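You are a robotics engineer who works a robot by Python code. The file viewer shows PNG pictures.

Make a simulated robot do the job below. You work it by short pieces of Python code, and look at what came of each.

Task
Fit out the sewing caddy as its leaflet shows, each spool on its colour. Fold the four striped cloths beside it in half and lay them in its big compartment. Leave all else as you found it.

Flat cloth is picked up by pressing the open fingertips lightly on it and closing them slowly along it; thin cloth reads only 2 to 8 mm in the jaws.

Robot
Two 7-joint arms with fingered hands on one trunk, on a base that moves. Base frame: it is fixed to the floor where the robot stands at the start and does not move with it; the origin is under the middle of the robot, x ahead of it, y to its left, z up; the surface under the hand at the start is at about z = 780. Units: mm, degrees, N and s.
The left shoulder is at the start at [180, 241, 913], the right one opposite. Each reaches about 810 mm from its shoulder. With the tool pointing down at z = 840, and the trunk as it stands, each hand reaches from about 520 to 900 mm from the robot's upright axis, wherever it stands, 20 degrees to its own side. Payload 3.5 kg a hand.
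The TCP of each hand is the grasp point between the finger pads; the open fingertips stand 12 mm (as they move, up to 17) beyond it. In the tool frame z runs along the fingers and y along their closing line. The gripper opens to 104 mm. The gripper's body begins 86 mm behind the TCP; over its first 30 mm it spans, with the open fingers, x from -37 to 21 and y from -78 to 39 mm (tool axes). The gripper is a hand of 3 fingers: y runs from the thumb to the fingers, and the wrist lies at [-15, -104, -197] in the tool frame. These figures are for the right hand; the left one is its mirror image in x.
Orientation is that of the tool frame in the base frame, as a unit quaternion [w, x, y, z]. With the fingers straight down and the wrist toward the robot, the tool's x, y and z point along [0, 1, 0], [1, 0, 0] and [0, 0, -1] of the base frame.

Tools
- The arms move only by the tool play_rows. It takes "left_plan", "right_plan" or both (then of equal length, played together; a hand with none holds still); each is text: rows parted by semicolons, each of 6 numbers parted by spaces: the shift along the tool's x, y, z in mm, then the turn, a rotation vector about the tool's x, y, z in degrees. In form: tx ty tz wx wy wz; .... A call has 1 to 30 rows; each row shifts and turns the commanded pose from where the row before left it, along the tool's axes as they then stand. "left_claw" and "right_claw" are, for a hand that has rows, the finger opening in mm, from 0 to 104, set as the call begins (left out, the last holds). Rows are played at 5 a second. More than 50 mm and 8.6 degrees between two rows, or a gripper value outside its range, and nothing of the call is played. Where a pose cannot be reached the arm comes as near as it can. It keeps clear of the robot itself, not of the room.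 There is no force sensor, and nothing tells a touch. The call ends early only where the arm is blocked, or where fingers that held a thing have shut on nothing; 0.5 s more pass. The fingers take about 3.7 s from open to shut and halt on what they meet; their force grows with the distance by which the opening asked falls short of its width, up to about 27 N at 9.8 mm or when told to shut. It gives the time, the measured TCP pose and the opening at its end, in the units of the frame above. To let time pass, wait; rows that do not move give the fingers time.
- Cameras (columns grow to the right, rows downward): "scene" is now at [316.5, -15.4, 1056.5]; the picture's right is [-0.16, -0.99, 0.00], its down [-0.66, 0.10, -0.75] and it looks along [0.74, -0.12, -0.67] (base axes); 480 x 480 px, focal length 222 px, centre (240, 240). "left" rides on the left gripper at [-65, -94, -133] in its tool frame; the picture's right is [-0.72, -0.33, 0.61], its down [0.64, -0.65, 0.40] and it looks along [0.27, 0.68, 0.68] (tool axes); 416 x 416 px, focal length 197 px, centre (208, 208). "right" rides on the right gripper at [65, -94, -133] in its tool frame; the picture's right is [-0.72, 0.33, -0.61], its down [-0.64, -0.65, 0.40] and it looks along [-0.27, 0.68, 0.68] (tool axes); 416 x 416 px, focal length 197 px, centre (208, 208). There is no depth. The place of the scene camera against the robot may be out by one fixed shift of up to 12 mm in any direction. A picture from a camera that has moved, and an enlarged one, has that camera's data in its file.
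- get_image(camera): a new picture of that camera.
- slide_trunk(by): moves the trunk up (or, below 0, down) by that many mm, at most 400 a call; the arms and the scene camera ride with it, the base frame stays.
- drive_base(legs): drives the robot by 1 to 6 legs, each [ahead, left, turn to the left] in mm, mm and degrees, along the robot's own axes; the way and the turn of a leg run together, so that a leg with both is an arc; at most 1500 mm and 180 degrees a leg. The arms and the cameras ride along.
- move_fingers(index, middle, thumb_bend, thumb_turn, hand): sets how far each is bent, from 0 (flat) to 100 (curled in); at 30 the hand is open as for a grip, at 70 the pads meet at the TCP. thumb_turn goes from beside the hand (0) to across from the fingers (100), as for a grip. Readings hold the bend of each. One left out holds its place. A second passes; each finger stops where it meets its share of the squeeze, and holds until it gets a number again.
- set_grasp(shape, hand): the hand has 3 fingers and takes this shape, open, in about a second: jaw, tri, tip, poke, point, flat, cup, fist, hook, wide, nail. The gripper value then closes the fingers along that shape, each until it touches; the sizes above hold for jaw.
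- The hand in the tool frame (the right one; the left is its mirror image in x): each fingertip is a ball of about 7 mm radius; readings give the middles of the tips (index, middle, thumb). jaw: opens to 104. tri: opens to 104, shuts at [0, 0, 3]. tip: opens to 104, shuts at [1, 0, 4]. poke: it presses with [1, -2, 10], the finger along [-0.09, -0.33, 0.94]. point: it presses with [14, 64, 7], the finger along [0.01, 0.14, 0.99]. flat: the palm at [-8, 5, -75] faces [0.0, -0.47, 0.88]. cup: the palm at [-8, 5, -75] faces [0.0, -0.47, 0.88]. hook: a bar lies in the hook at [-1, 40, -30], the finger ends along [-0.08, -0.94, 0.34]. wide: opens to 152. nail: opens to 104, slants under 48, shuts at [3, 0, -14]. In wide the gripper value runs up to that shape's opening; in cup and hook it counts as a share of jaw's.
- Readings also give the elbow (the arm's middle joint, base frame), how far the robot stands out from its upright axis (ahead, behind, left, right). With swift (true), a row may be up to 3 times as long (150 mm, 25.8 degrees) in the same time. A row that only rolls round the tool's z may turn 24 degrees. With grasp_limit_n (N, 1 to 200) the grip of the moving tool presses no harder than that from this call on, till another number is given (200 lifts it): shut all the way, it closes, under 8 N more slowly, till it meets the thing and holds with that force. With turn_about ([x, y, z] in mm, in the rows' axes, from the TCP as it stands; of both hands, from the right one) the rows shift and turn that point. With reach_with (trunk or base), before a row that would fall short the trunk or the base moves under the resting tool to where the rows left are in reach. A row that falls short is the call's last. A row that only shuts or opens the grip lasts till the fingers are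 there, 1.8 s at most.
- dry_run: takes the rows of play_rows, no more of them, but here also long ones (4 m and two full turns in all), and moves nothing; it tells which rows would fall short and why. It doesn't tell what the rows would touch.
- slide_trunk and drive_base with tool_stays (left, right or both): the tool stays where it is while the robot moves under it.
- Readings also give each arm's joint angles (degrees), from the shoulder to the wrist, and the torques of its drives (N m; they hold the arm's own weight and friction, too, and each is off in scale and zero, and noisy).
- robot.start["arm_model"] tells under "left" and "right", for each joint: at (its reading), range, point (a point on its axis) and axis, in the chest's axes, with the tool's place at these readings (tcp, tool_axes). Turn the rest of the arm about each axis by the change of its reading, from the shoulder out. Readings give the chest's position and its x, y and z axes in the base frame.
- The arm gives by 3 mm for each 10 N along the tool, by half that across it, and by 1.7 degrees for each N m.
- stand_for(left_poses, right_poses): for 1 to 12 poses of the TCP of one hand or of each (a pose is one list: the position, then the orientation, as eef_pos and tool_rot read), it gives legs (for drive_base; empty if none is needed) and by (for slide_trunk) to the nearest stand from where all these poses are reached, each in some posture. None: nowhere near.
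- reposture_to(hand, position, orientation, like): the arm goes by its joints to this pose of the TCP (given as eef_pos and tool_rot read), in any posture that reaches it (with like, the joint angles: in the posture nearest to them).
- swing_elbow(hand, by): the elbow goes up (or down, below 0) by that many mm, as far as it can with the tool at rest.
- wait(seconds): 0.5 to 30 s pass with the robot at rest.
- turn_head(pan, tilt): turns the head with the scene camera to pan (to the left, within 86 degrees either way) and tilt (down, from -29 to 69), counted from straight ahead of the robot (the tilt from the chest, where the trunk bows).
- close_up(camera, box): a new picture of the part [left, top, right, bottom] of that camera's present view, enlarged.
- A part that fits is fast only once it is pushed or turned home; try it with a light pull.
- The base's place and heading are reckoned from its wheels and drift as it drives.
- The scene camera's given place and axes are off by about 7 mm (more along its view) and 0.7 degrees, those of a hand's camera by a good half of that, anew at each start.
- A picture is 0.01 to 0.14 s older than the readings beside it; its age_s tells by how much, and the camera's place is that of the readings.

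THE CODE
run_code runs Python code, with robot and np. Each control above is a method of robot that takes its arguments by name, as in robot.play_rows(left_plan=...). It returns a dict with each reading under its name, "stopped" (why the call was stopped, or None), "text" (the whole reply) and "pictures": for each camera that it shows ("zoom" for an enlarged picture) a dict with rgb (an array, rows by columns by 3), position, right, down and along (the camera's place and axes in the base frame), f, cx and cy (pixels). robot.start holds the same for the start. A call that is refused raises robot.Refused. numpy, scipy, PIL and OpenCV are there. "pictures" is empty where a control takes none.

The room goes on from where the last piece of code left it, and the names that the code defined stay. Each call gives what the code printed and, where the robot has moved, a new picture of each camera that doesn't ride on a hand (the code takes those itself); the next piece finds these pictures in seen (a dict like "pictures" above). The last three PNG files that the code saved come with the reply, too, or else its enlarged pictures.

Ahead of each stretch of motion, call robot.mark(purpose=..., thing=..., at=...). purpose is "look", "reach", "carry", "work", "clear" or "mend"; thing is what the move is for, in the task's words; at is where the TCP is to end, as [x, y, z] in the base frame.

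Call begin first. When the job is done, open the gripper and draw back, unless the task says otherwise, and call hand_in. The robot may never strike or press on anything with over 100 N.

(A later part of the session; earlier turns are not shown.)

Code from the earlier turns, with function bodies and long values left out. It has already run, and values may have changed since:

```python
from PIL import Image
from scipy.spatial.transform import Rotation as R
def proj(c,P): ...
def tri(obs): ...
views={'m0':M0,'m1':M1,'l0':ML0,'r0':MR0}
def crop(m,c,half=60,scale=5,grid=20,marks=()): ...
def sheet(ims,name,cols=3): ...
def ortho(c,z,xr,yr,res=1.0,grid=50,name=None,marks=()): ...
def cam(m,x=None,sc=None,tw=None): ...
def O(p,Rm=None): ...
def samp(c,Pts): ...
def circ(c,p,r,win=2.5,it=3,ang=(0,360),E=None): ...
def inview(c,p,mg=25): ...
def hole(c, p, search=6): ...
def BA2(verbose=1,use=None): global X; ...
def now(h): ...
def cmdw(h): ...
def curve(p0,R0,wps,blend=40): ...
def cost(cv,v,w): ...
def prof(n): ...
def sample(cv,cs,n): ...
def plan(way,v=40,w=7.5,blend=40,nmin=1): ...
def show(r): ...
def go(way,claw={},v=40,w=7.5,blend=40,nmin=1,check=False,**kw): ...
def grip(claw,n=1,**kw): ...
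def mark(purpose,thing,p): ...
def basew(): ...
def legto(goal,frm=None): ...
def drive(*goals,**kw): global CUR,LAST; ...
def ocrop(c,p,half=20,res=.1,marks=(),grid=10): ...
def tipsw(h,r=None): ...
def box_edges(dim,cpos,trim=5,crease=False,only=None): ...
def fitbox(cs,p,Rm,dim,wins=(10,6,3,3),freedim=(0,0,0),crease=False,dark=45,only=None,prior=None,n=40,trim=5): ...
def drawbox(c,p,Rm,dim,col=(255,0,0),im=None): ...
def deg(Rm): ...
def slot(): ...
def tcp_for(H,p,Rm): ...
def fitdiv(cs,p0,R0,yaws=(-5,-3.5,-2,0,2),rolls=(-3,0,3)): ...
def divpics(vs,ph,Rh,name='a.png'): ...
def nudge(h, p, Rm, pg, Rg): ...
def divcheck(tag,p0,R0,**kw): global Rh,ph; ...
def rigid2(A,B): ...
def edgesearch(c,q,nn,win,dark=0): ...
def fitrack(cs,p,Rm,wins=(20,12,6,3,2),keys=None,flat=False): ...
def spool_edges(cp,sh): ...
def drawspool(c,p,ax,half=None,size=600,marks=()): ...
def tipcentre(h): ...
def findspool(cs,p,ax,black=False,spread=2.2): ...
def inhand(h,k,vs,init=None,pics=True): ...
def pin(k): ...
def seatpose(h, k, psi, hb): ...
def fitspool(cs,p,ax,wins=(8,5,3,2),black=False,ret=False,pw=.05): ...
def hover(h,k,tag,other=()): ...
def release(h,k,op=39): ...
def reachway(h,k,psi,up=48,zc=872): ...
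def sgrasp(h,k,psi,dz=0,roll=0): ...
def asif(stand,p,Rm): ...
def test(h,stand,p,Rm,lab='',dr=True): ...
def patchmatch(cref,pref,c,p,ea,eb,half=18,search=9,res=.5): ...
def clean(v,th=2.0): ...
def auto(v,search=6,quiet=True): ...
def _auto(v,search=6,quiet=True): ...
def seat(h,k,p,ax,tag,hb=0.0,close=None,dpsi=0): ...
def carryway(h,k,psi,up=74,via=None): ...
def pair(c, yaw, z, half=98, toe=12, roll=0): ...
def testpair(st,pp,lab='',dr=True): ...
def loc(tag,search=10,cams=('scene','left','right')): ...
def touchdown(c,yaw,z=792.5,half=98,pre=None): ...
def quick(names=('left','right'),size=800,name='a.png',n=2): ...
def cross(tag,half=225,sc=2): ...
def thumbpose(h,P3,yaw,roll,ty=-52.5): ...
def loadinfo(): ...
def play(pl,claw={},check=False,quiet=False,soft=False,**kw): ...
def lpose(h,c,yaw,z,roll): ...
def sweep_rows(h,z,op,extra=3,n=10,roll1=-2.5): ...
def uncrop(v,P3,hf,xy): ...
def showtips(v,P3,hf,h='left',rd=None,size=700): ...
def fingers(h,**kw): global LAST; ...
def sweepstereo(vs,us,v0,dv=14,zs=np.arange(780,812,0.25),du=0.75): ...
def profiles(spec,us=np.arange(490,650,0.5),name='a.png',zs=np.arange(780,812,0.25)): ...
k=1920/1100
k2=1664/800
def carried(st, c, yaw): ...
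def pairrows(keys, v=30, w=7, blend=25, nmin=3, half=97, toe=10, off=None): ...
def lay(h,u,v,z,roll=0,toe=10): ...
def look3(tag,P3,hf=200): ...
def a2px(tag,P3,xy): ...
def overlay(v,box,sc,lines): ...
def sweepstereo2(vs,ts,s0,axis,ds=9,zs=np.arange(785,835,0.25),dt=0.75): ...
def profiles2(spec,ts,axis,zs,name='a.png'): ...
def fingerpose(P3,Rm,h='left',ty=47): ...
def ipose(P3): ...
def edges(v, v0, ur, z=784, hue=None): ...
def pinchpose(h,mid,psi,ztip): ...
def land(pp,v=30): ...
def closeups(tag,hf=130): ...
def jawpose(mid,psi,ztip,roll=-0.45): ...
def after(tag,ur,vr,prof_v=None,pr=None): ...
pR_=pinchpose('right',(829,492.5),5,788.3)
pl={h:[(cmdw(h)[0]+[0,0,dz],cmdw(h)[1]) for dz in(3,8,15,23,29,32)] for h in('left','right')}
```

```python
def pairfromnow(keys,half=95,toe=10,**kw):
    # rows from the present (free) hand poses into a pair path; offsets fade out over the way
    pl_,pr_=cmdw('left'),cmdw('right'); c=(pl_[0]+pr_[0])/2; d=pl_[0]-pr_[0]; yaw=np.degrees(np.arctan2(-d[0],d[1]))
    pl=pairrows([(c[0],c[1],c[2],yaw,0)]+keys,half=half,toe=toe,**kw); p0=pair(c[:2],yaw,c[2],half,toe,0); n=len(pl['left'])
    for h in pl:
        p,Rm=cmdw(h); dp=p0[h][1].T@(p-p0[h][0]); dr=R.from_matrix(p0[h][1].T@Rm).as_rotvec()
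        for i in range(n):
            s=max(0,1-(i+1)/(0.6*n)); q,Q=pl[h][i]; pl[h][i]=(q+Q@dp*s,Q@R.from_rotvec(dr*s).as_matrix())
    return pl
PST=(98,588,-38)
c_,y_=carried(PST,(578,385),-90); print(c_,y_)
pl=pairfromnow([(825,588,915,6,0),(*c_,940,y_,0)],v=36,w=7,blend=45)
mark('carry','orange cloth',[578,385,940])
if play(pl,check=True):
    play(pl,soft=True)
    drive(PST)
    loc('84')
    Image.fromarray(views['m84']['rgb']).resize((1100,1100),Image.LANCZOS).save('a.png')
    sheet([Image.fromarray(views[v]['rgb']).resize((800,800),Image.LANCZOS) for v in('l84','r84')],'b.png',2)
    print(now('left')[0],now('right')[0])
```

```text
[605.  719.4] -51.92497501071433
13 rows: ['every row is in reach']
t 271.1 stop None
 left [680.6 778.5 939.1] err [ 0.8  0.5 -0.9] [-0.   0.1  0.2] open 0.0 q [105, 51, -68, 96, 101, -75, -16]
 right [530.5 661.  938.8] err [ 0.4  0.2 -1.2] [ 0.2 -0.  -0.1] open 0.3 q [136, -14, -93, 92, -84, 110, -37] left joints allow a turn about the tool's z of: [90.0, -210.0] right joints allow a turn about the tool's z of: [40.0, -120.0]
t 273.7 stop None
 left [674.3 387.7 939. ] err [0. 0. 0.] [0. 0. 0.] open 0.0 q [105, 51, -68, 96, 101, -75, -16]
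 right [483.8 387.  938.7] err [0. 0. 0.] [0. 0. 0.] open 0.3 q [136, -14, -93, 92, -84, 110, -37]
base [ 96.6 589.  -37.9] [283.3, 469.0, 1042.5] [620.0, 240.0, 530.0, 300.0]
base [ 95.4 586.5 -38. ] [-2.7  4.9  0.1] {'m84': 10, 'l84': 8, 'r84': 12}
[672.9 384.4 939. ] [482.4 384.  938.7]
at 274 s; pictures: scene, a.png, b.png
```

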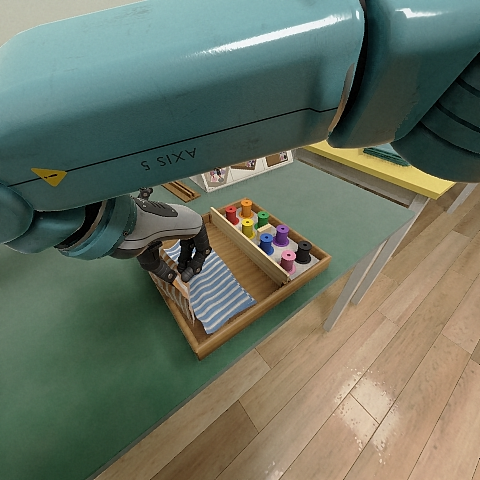

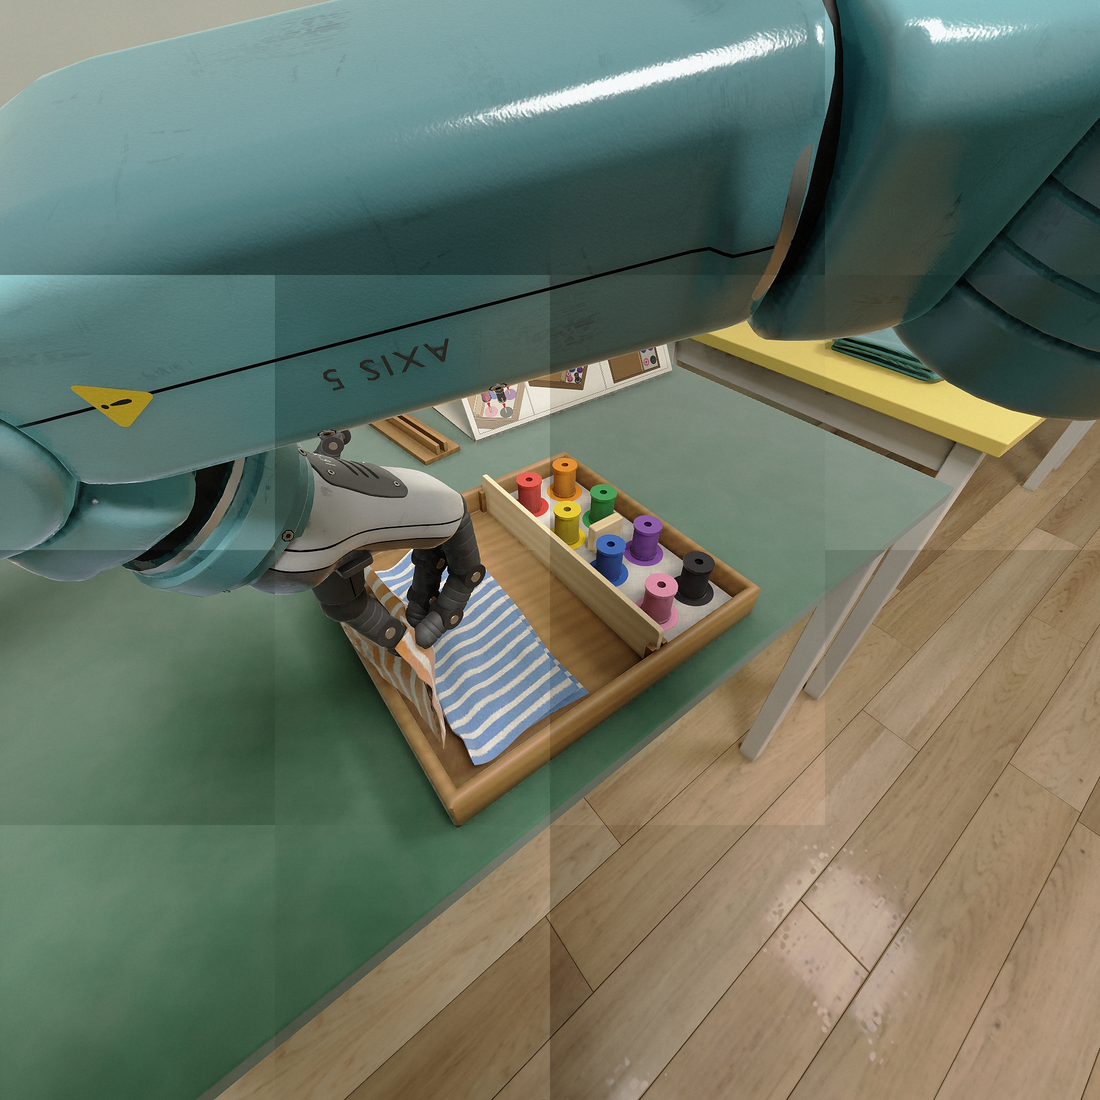

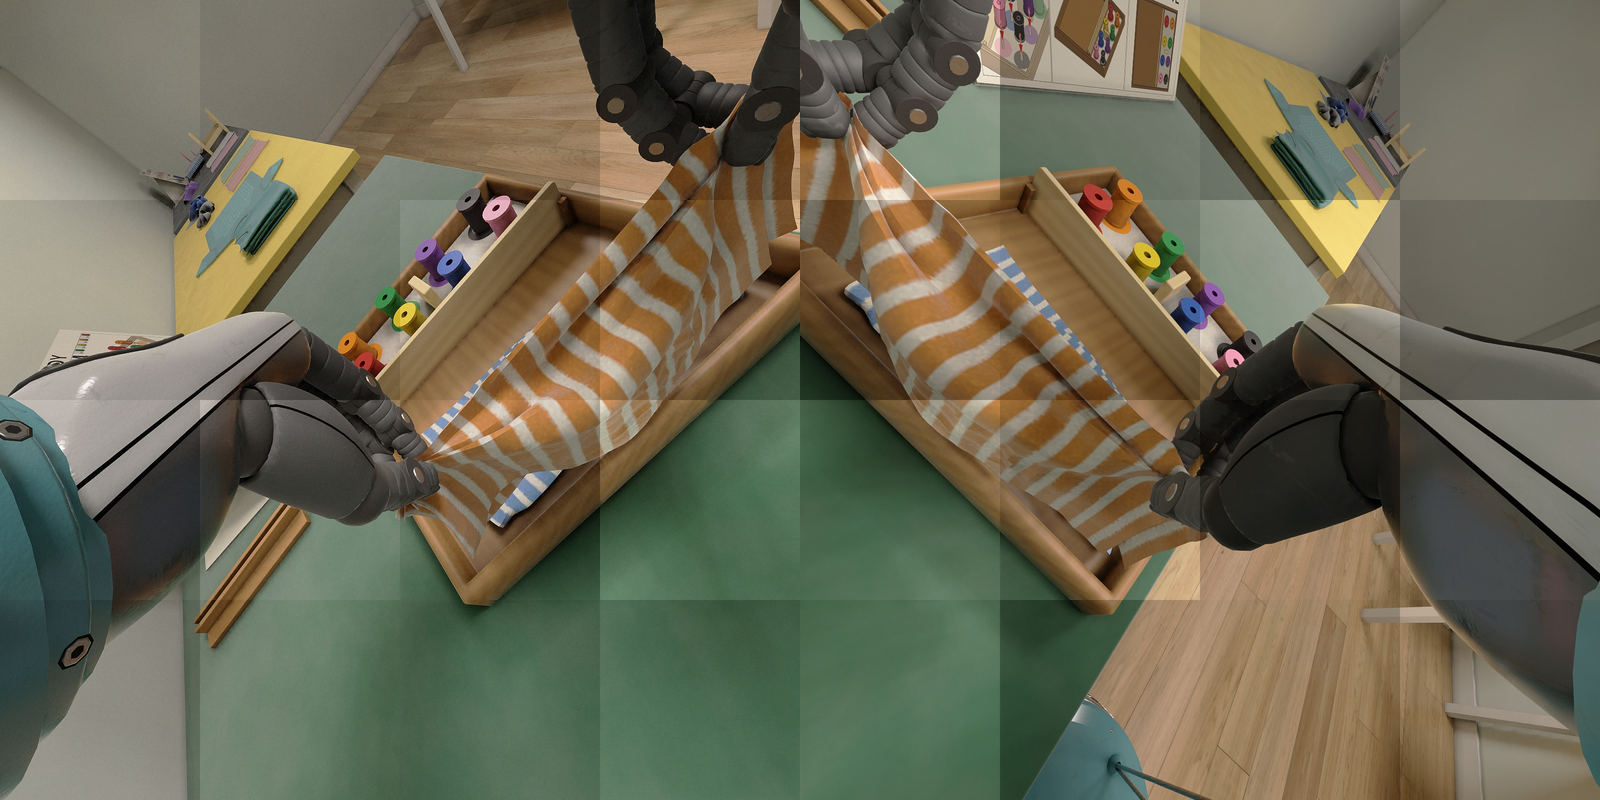

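```python
cm=cam(views['m84']); crop(views['m84'],np.array([420,670])*k,170,3,0).save('a.png')
print('NR',tri([(cm,np.array([444,748])*k),(cam(views['r84']),np.array([319,568])*k2)]))
print('NR2',tri([(cam(views['l84']),np.array([771,265])*k2),(cam(views['r84']),np.array([319,568])*k2)]))
print('NL',tri([(cam(views['l84']),np.array([476,560])*k2),(cam(views['r84']),np.array([13,250])*k2)]))
sheet([crop(views['l84'],np.array([440,510])*k2,160,2,0),crop(views['r84'],np.array([350,520])*k2,160,2,0)],'b.png',2)
ts=np.arange(350,430,0.5)
profiles2([(('l84','r84'),u) for u in(640,600,560,520)],ts,1,np.arange(900,955,0.25),'c.png')
```

```text
NR (array([452.9, 396.5, 847.9]), [0.4, 0.4])
NR2 (array([435.2, 375.6, 795.8]), [0.2, 0.2])
NL (array([719.3, 374.6, 798.7]), [4.0, 4.0])
at 274 s; pictures: a.png, b.png, c.png
```

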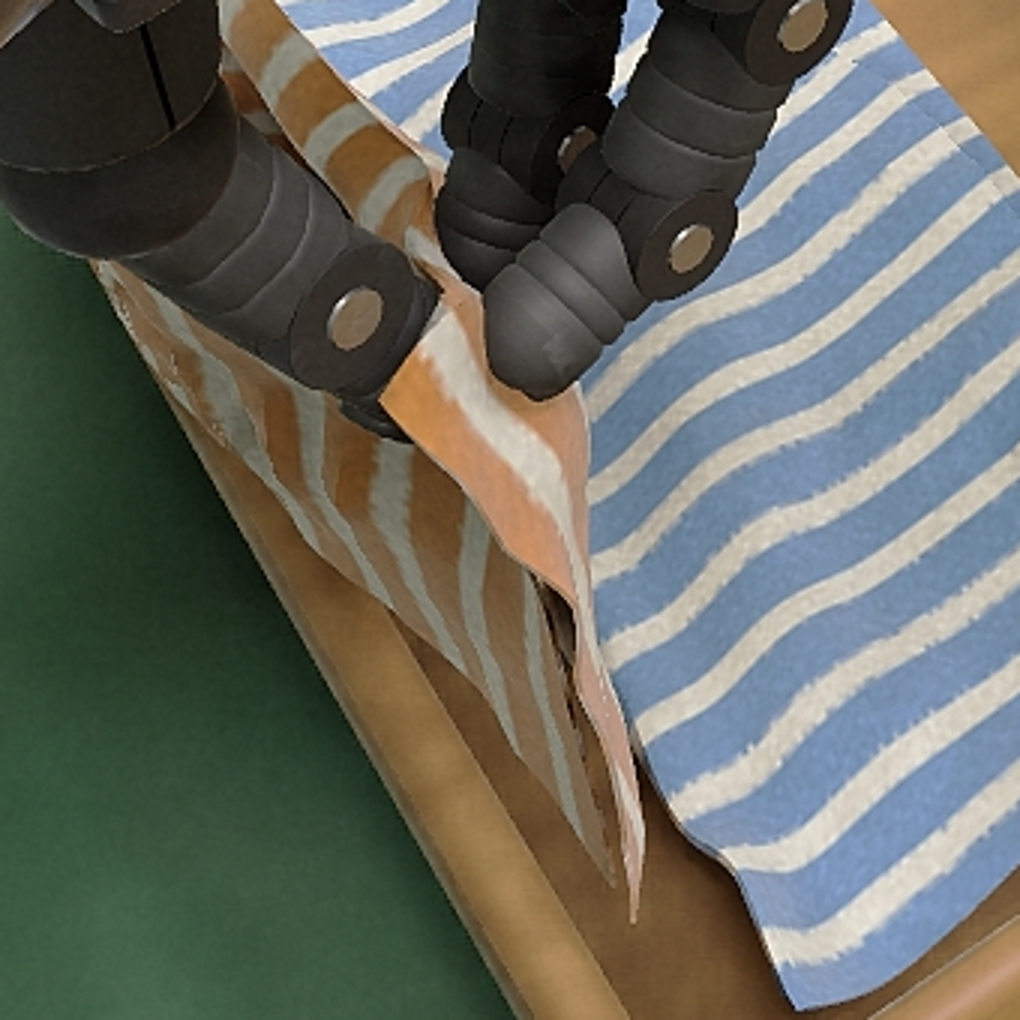

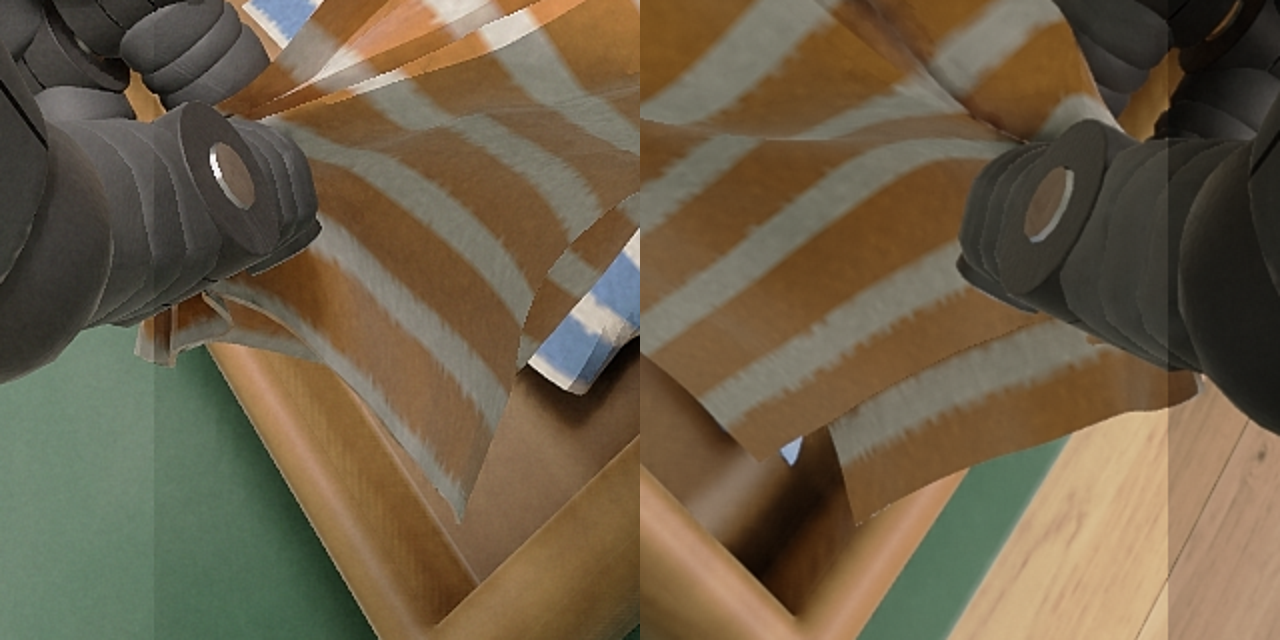

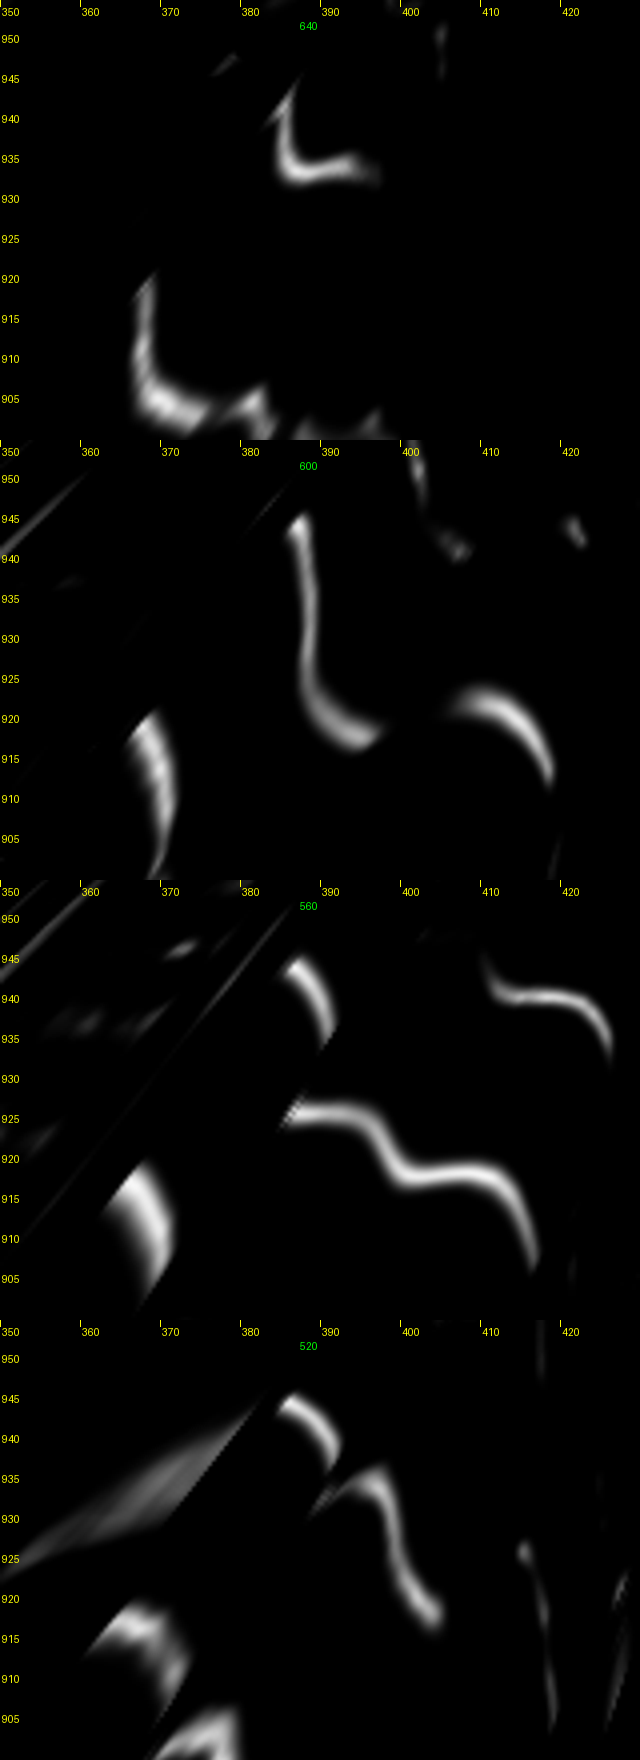

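```python
keys=[(577,232,928,-90,0),(577,226,898,-90,0),(577,262,879,-90,-2),(577,310,845,-90,-5),(577,346,820,-90,-7)]
pl=pairfromnow(keys,v=24,blend=16)
mark('carry','orange cloth',[577,346,820])
if play(pl,check=True):
    play(pl,soft=True)
    look3('85',[560,300,820])
    sheet([ortho(cam(views[v]),799,(410,750),(180,430),0.5,grid=50) for v in('m85','l85','r85')],'a.png',3)
```

```text
15 rows: ['every row is in reach']
t 277.9 stop None
 left [671.8 345.7 819.6] err [-0.2 -0.3 -0.4] [0.4 0.  0. ] open 0.0 q [89, 50, -71, 97, 93, -55, -22]
 right [481.9 346.  819.7] err [-0.1  0.  -0.3] [ 0.2 -0.  -0.1] open 0.3 q [115, -14, -102, 97, -104, 114, -31] left joints allow a turn about the tool's z of: [140.0, -180.0] right joints allow a turn about the tool's z of: [260.0, -120.0]
at 278 s; pictures: scene, b.png, a.png
```

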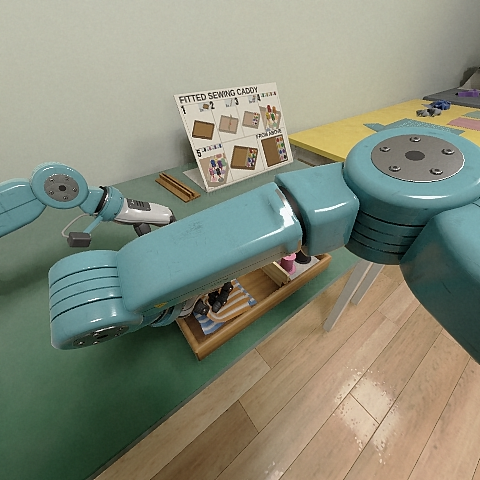

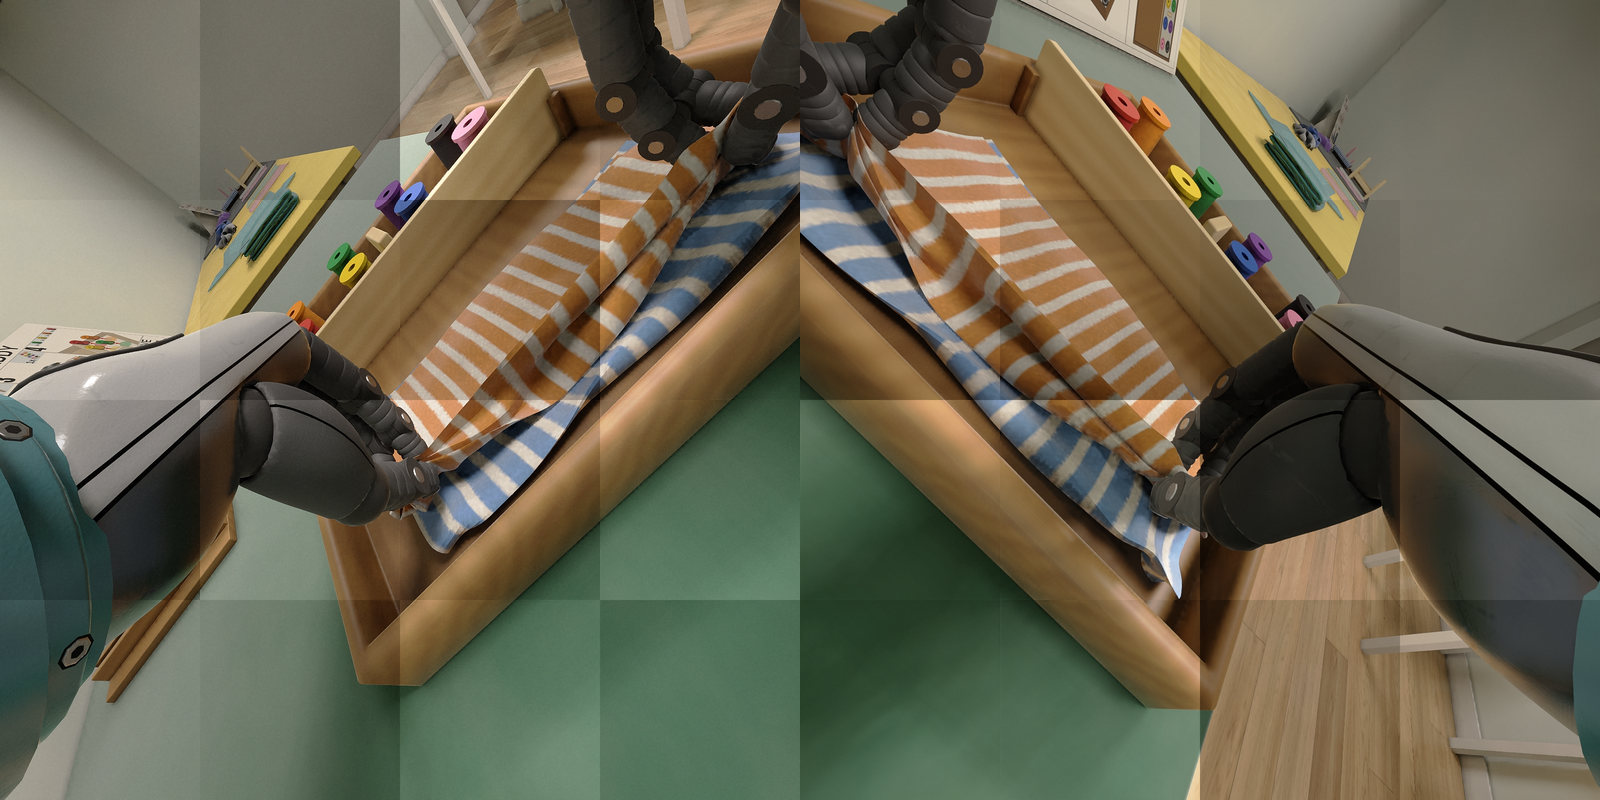

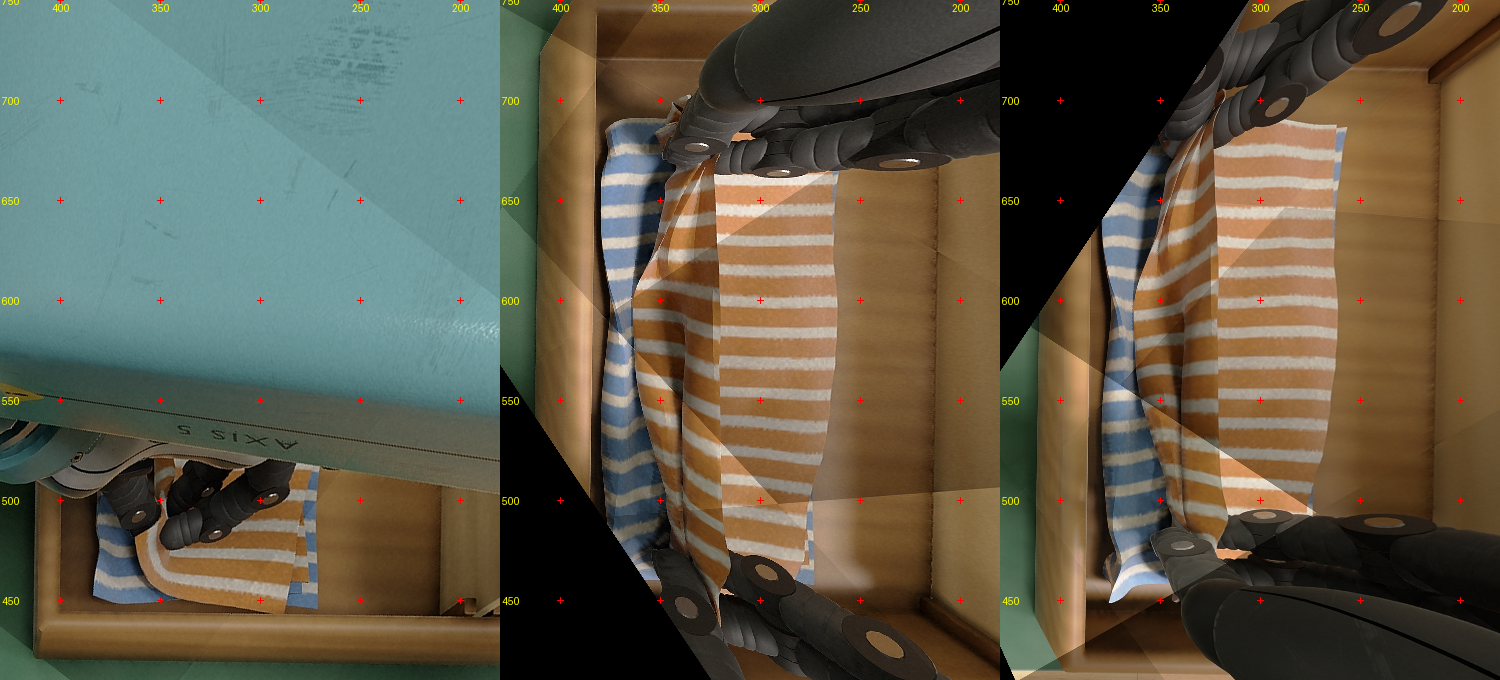

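```python
mark('clear','orange cloth',[577,340,890])
pl=pairrows([(577,346,820,-90,-7),(577,364,826,-90,-5),(577,362,850,-90,-2),(577,335,895,-90,0)],v=13,blend=10,half=95)
for h in pl: pl[h]=[cmdw(h)]*3+pl[h]
if play(pl,check=True):
    play(pl,{'left':24,'right':24},soft=True)
    look3('86',[560,300,820])
    sheet([ortho(cam(views[v]),801,(410,750),(180,430),0.5,grid=50) for v in('m86','l86','r86')],'a.png',3)
    profiles2([(('l86','r86'),u) for u in(665,610,550,490)],np.arange(250,400,0.5),1,np.arange(790,833,0.25),'c.png')
```

```text
12 rows: ['every row is in reach']
t 281.1 stop None
 left [672.2 334.6 894.7] err [ 0.2 -0.4 -0.3] [0.1 0.  0. ] open 26.4 q [101, 43, -70, 90, 95, -70, -17]
 right [481.4 334.5 894.4] err [-0.6 -0.5 -0.6] [-0.2 -0.  -0. ] open 26.4 q [127, -7, -96, 99, -93, 109, -37] left joints allow a turn about the tool's z of: [80.0, -190.0] right joints allow a turn about the tool's z of: [260.0, -120.0]
at 281 s; pictures: scene, b.png, a.png, c.png
```

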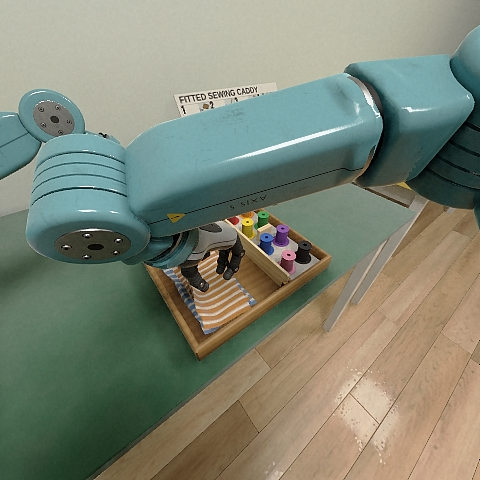

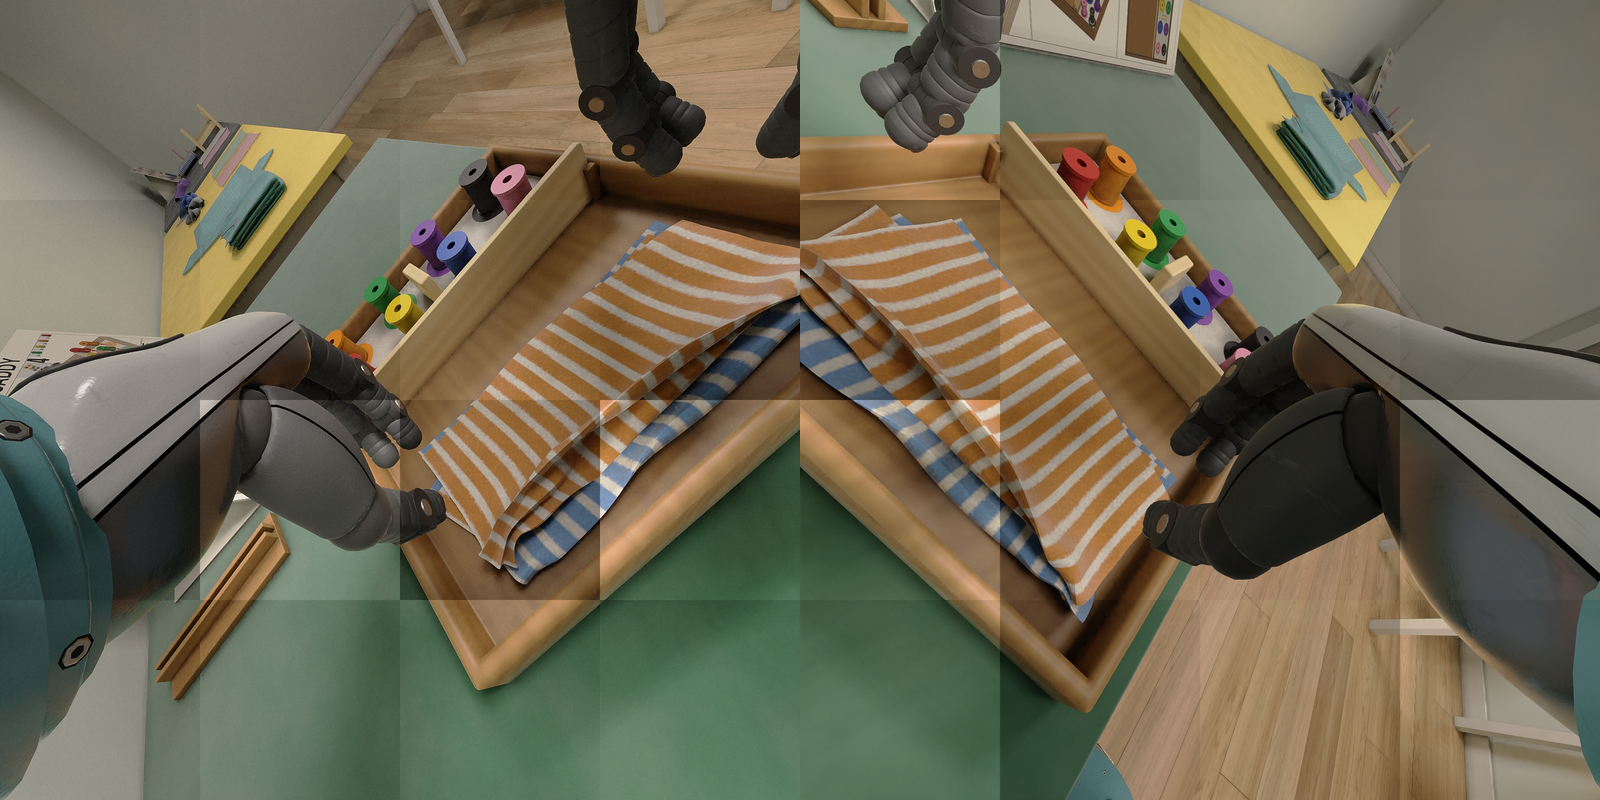

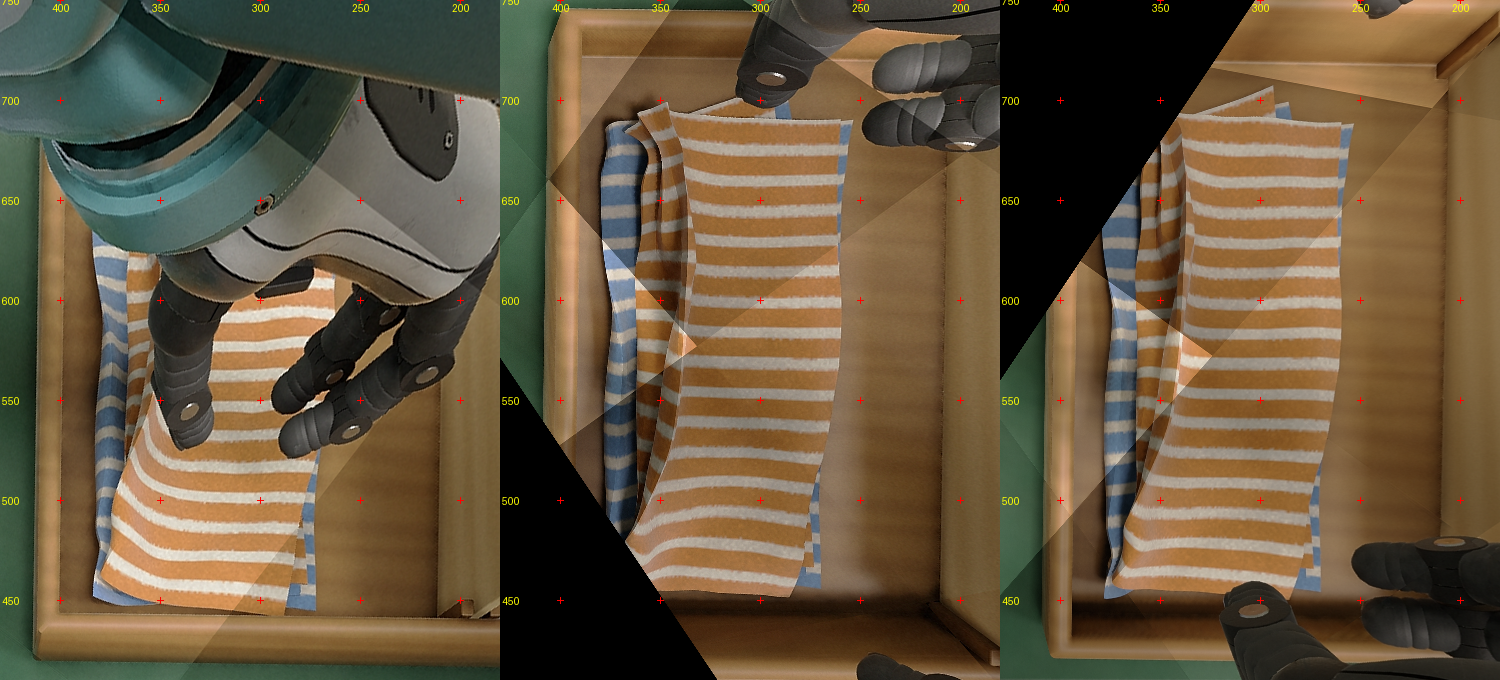

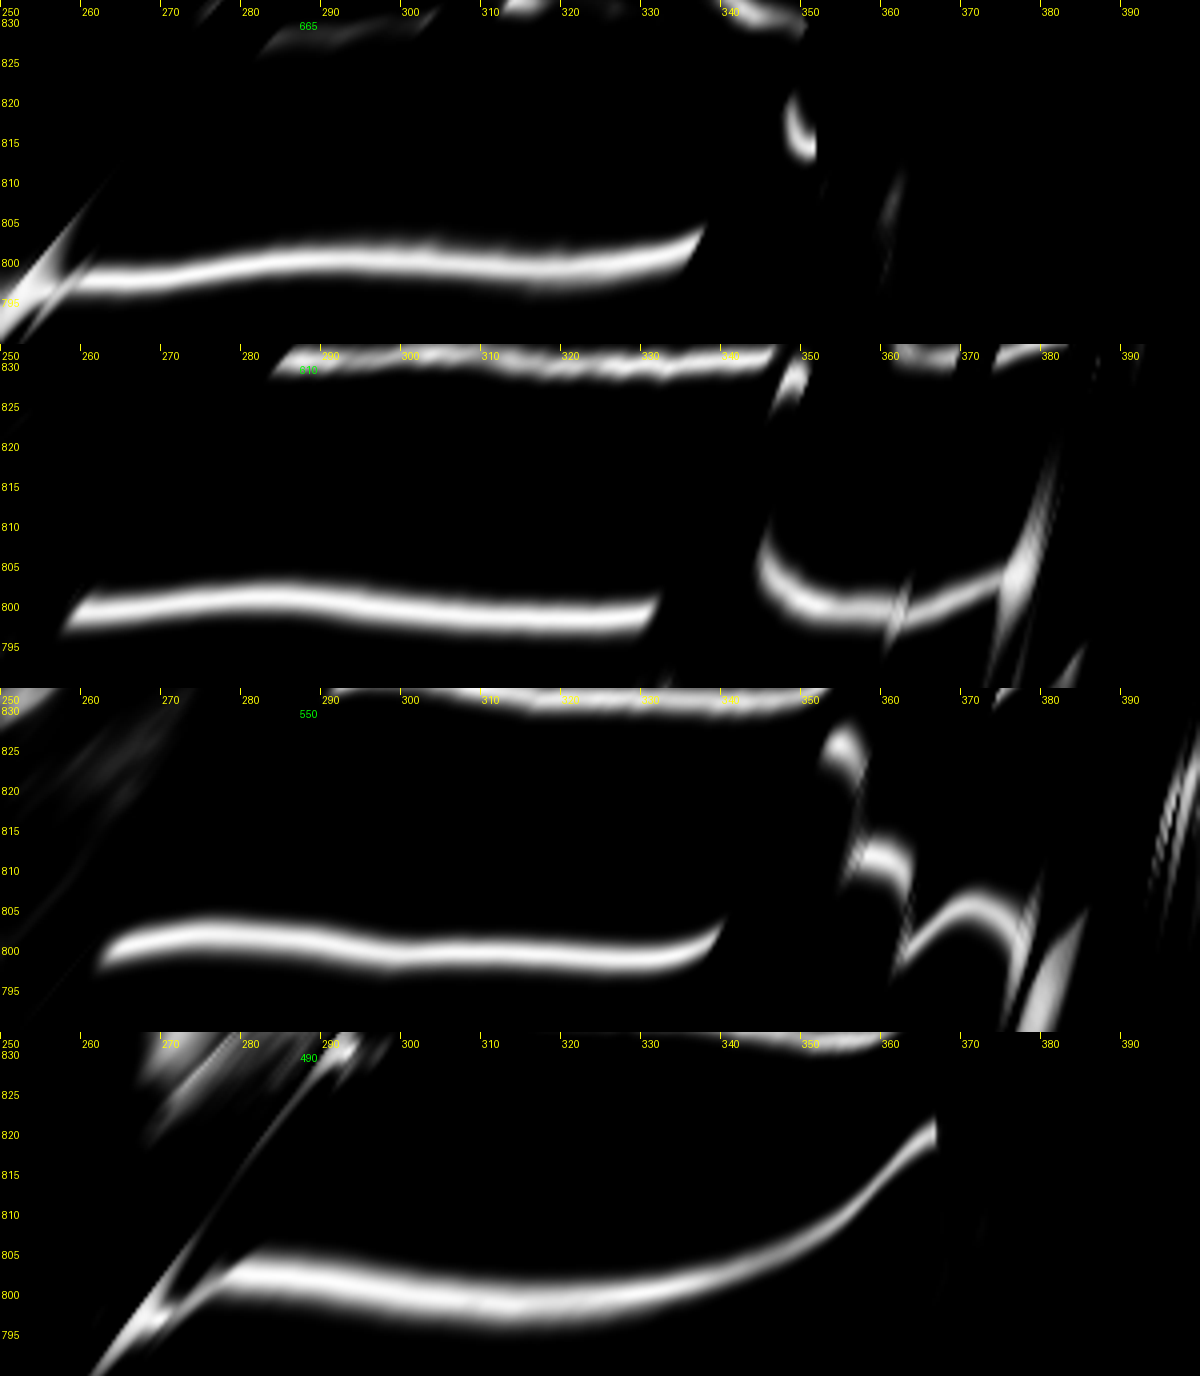

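```python
look3('87',(577,320,800))
print(basew(), now('left'), now('right'))
```

```text
[ 95.3 586.5 -38. ] (array([672.2, 334.6, 894.7]), array([[ 1. , -0.2, -0. ],
       [-0.2, -1. ,  0. ],
       [-0. , -0. , -1. ]])) (array([481.4, 334.5, 894.4]), array([[ 1. ,  0.2,  0. ],
       [ 0.2, -1. , -0. ],
       [ 0. ,  0. , -1. ]]))
at 281 s; pictures: a.png, b.png
```

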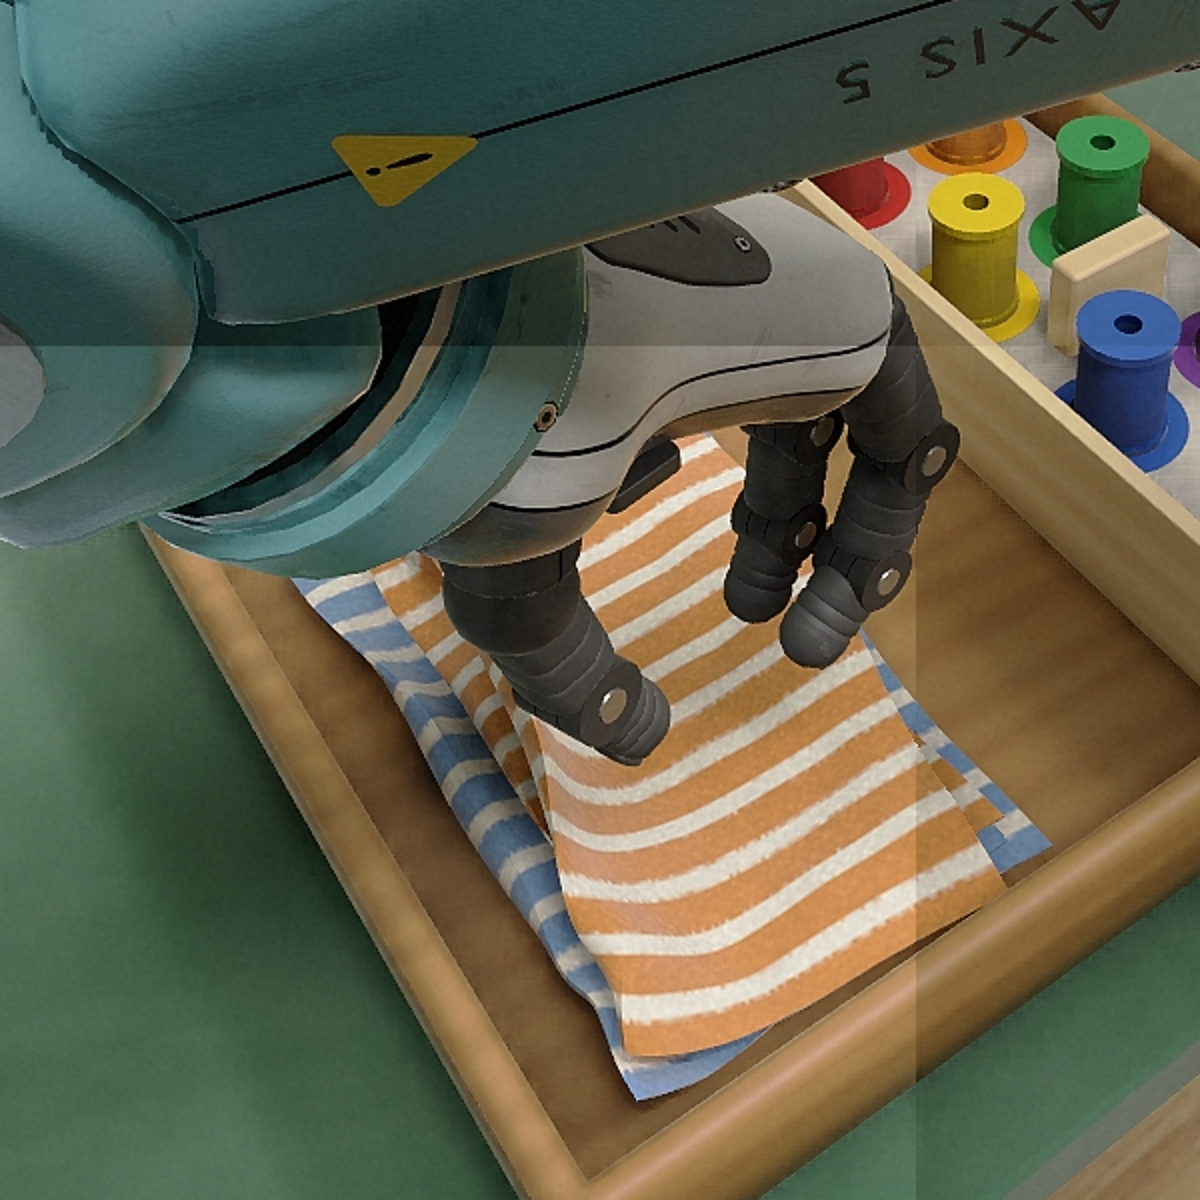

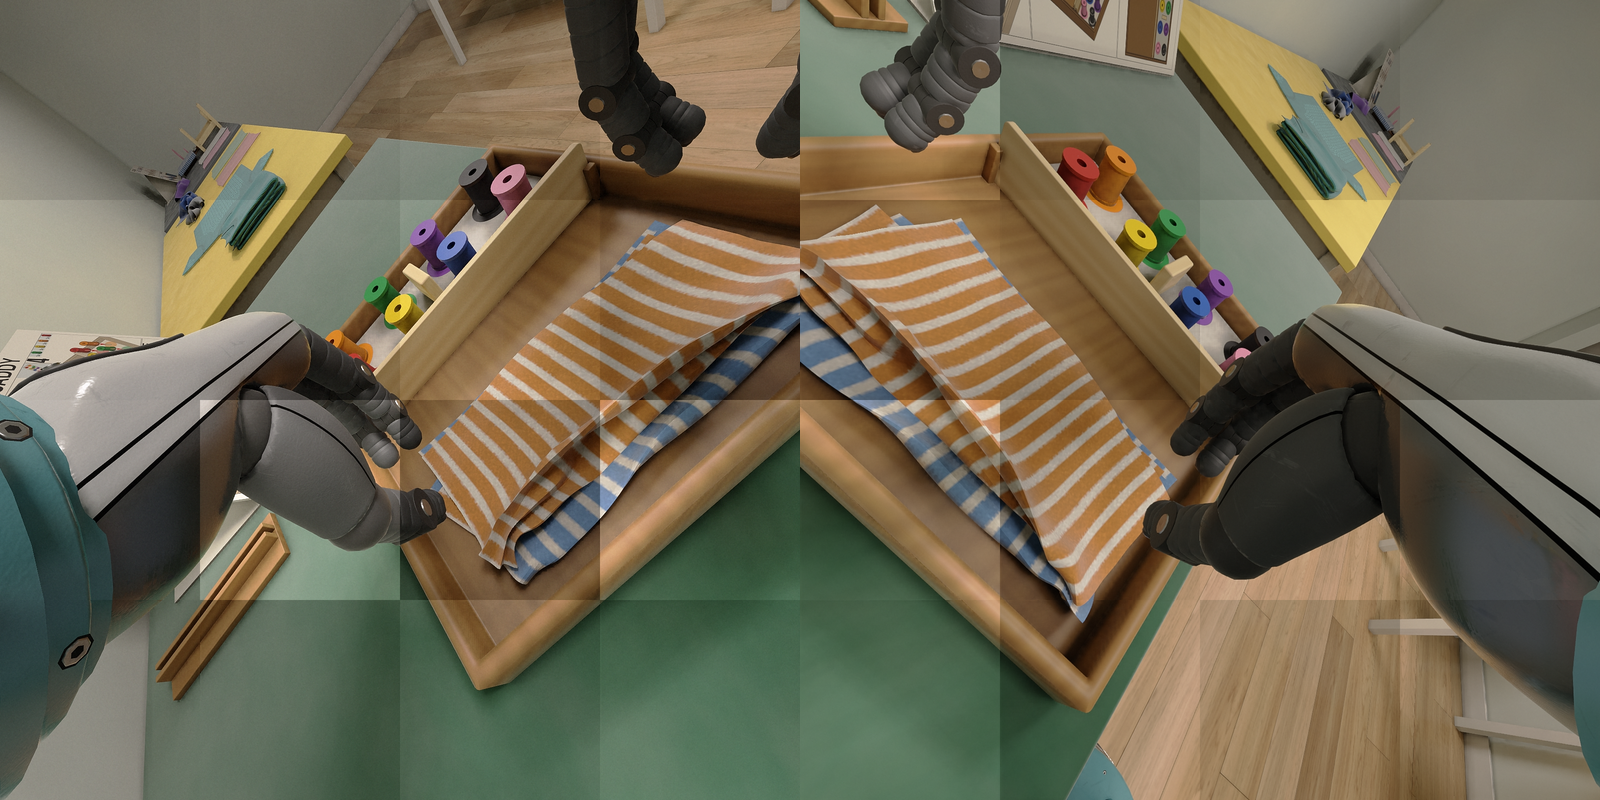

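```python
c=cam(views['l87']); a=crop(views['l87'],proj(c,np.array([680,345,808.])),170,4,0)
a.save('a.png')
c=cam(views['r87']); b=crop(views['r87'],proj(c,np.array([500,355,808.])),220,3,0)
b.save('b.png')
c=cam(views['l87']); b=crop(views['l87'],proj(c,np.array([560,350,808.])),300,2,0)
b.save('c.png')
```

```text
at 281 s; pictures: a.png, b.png, c.png
```

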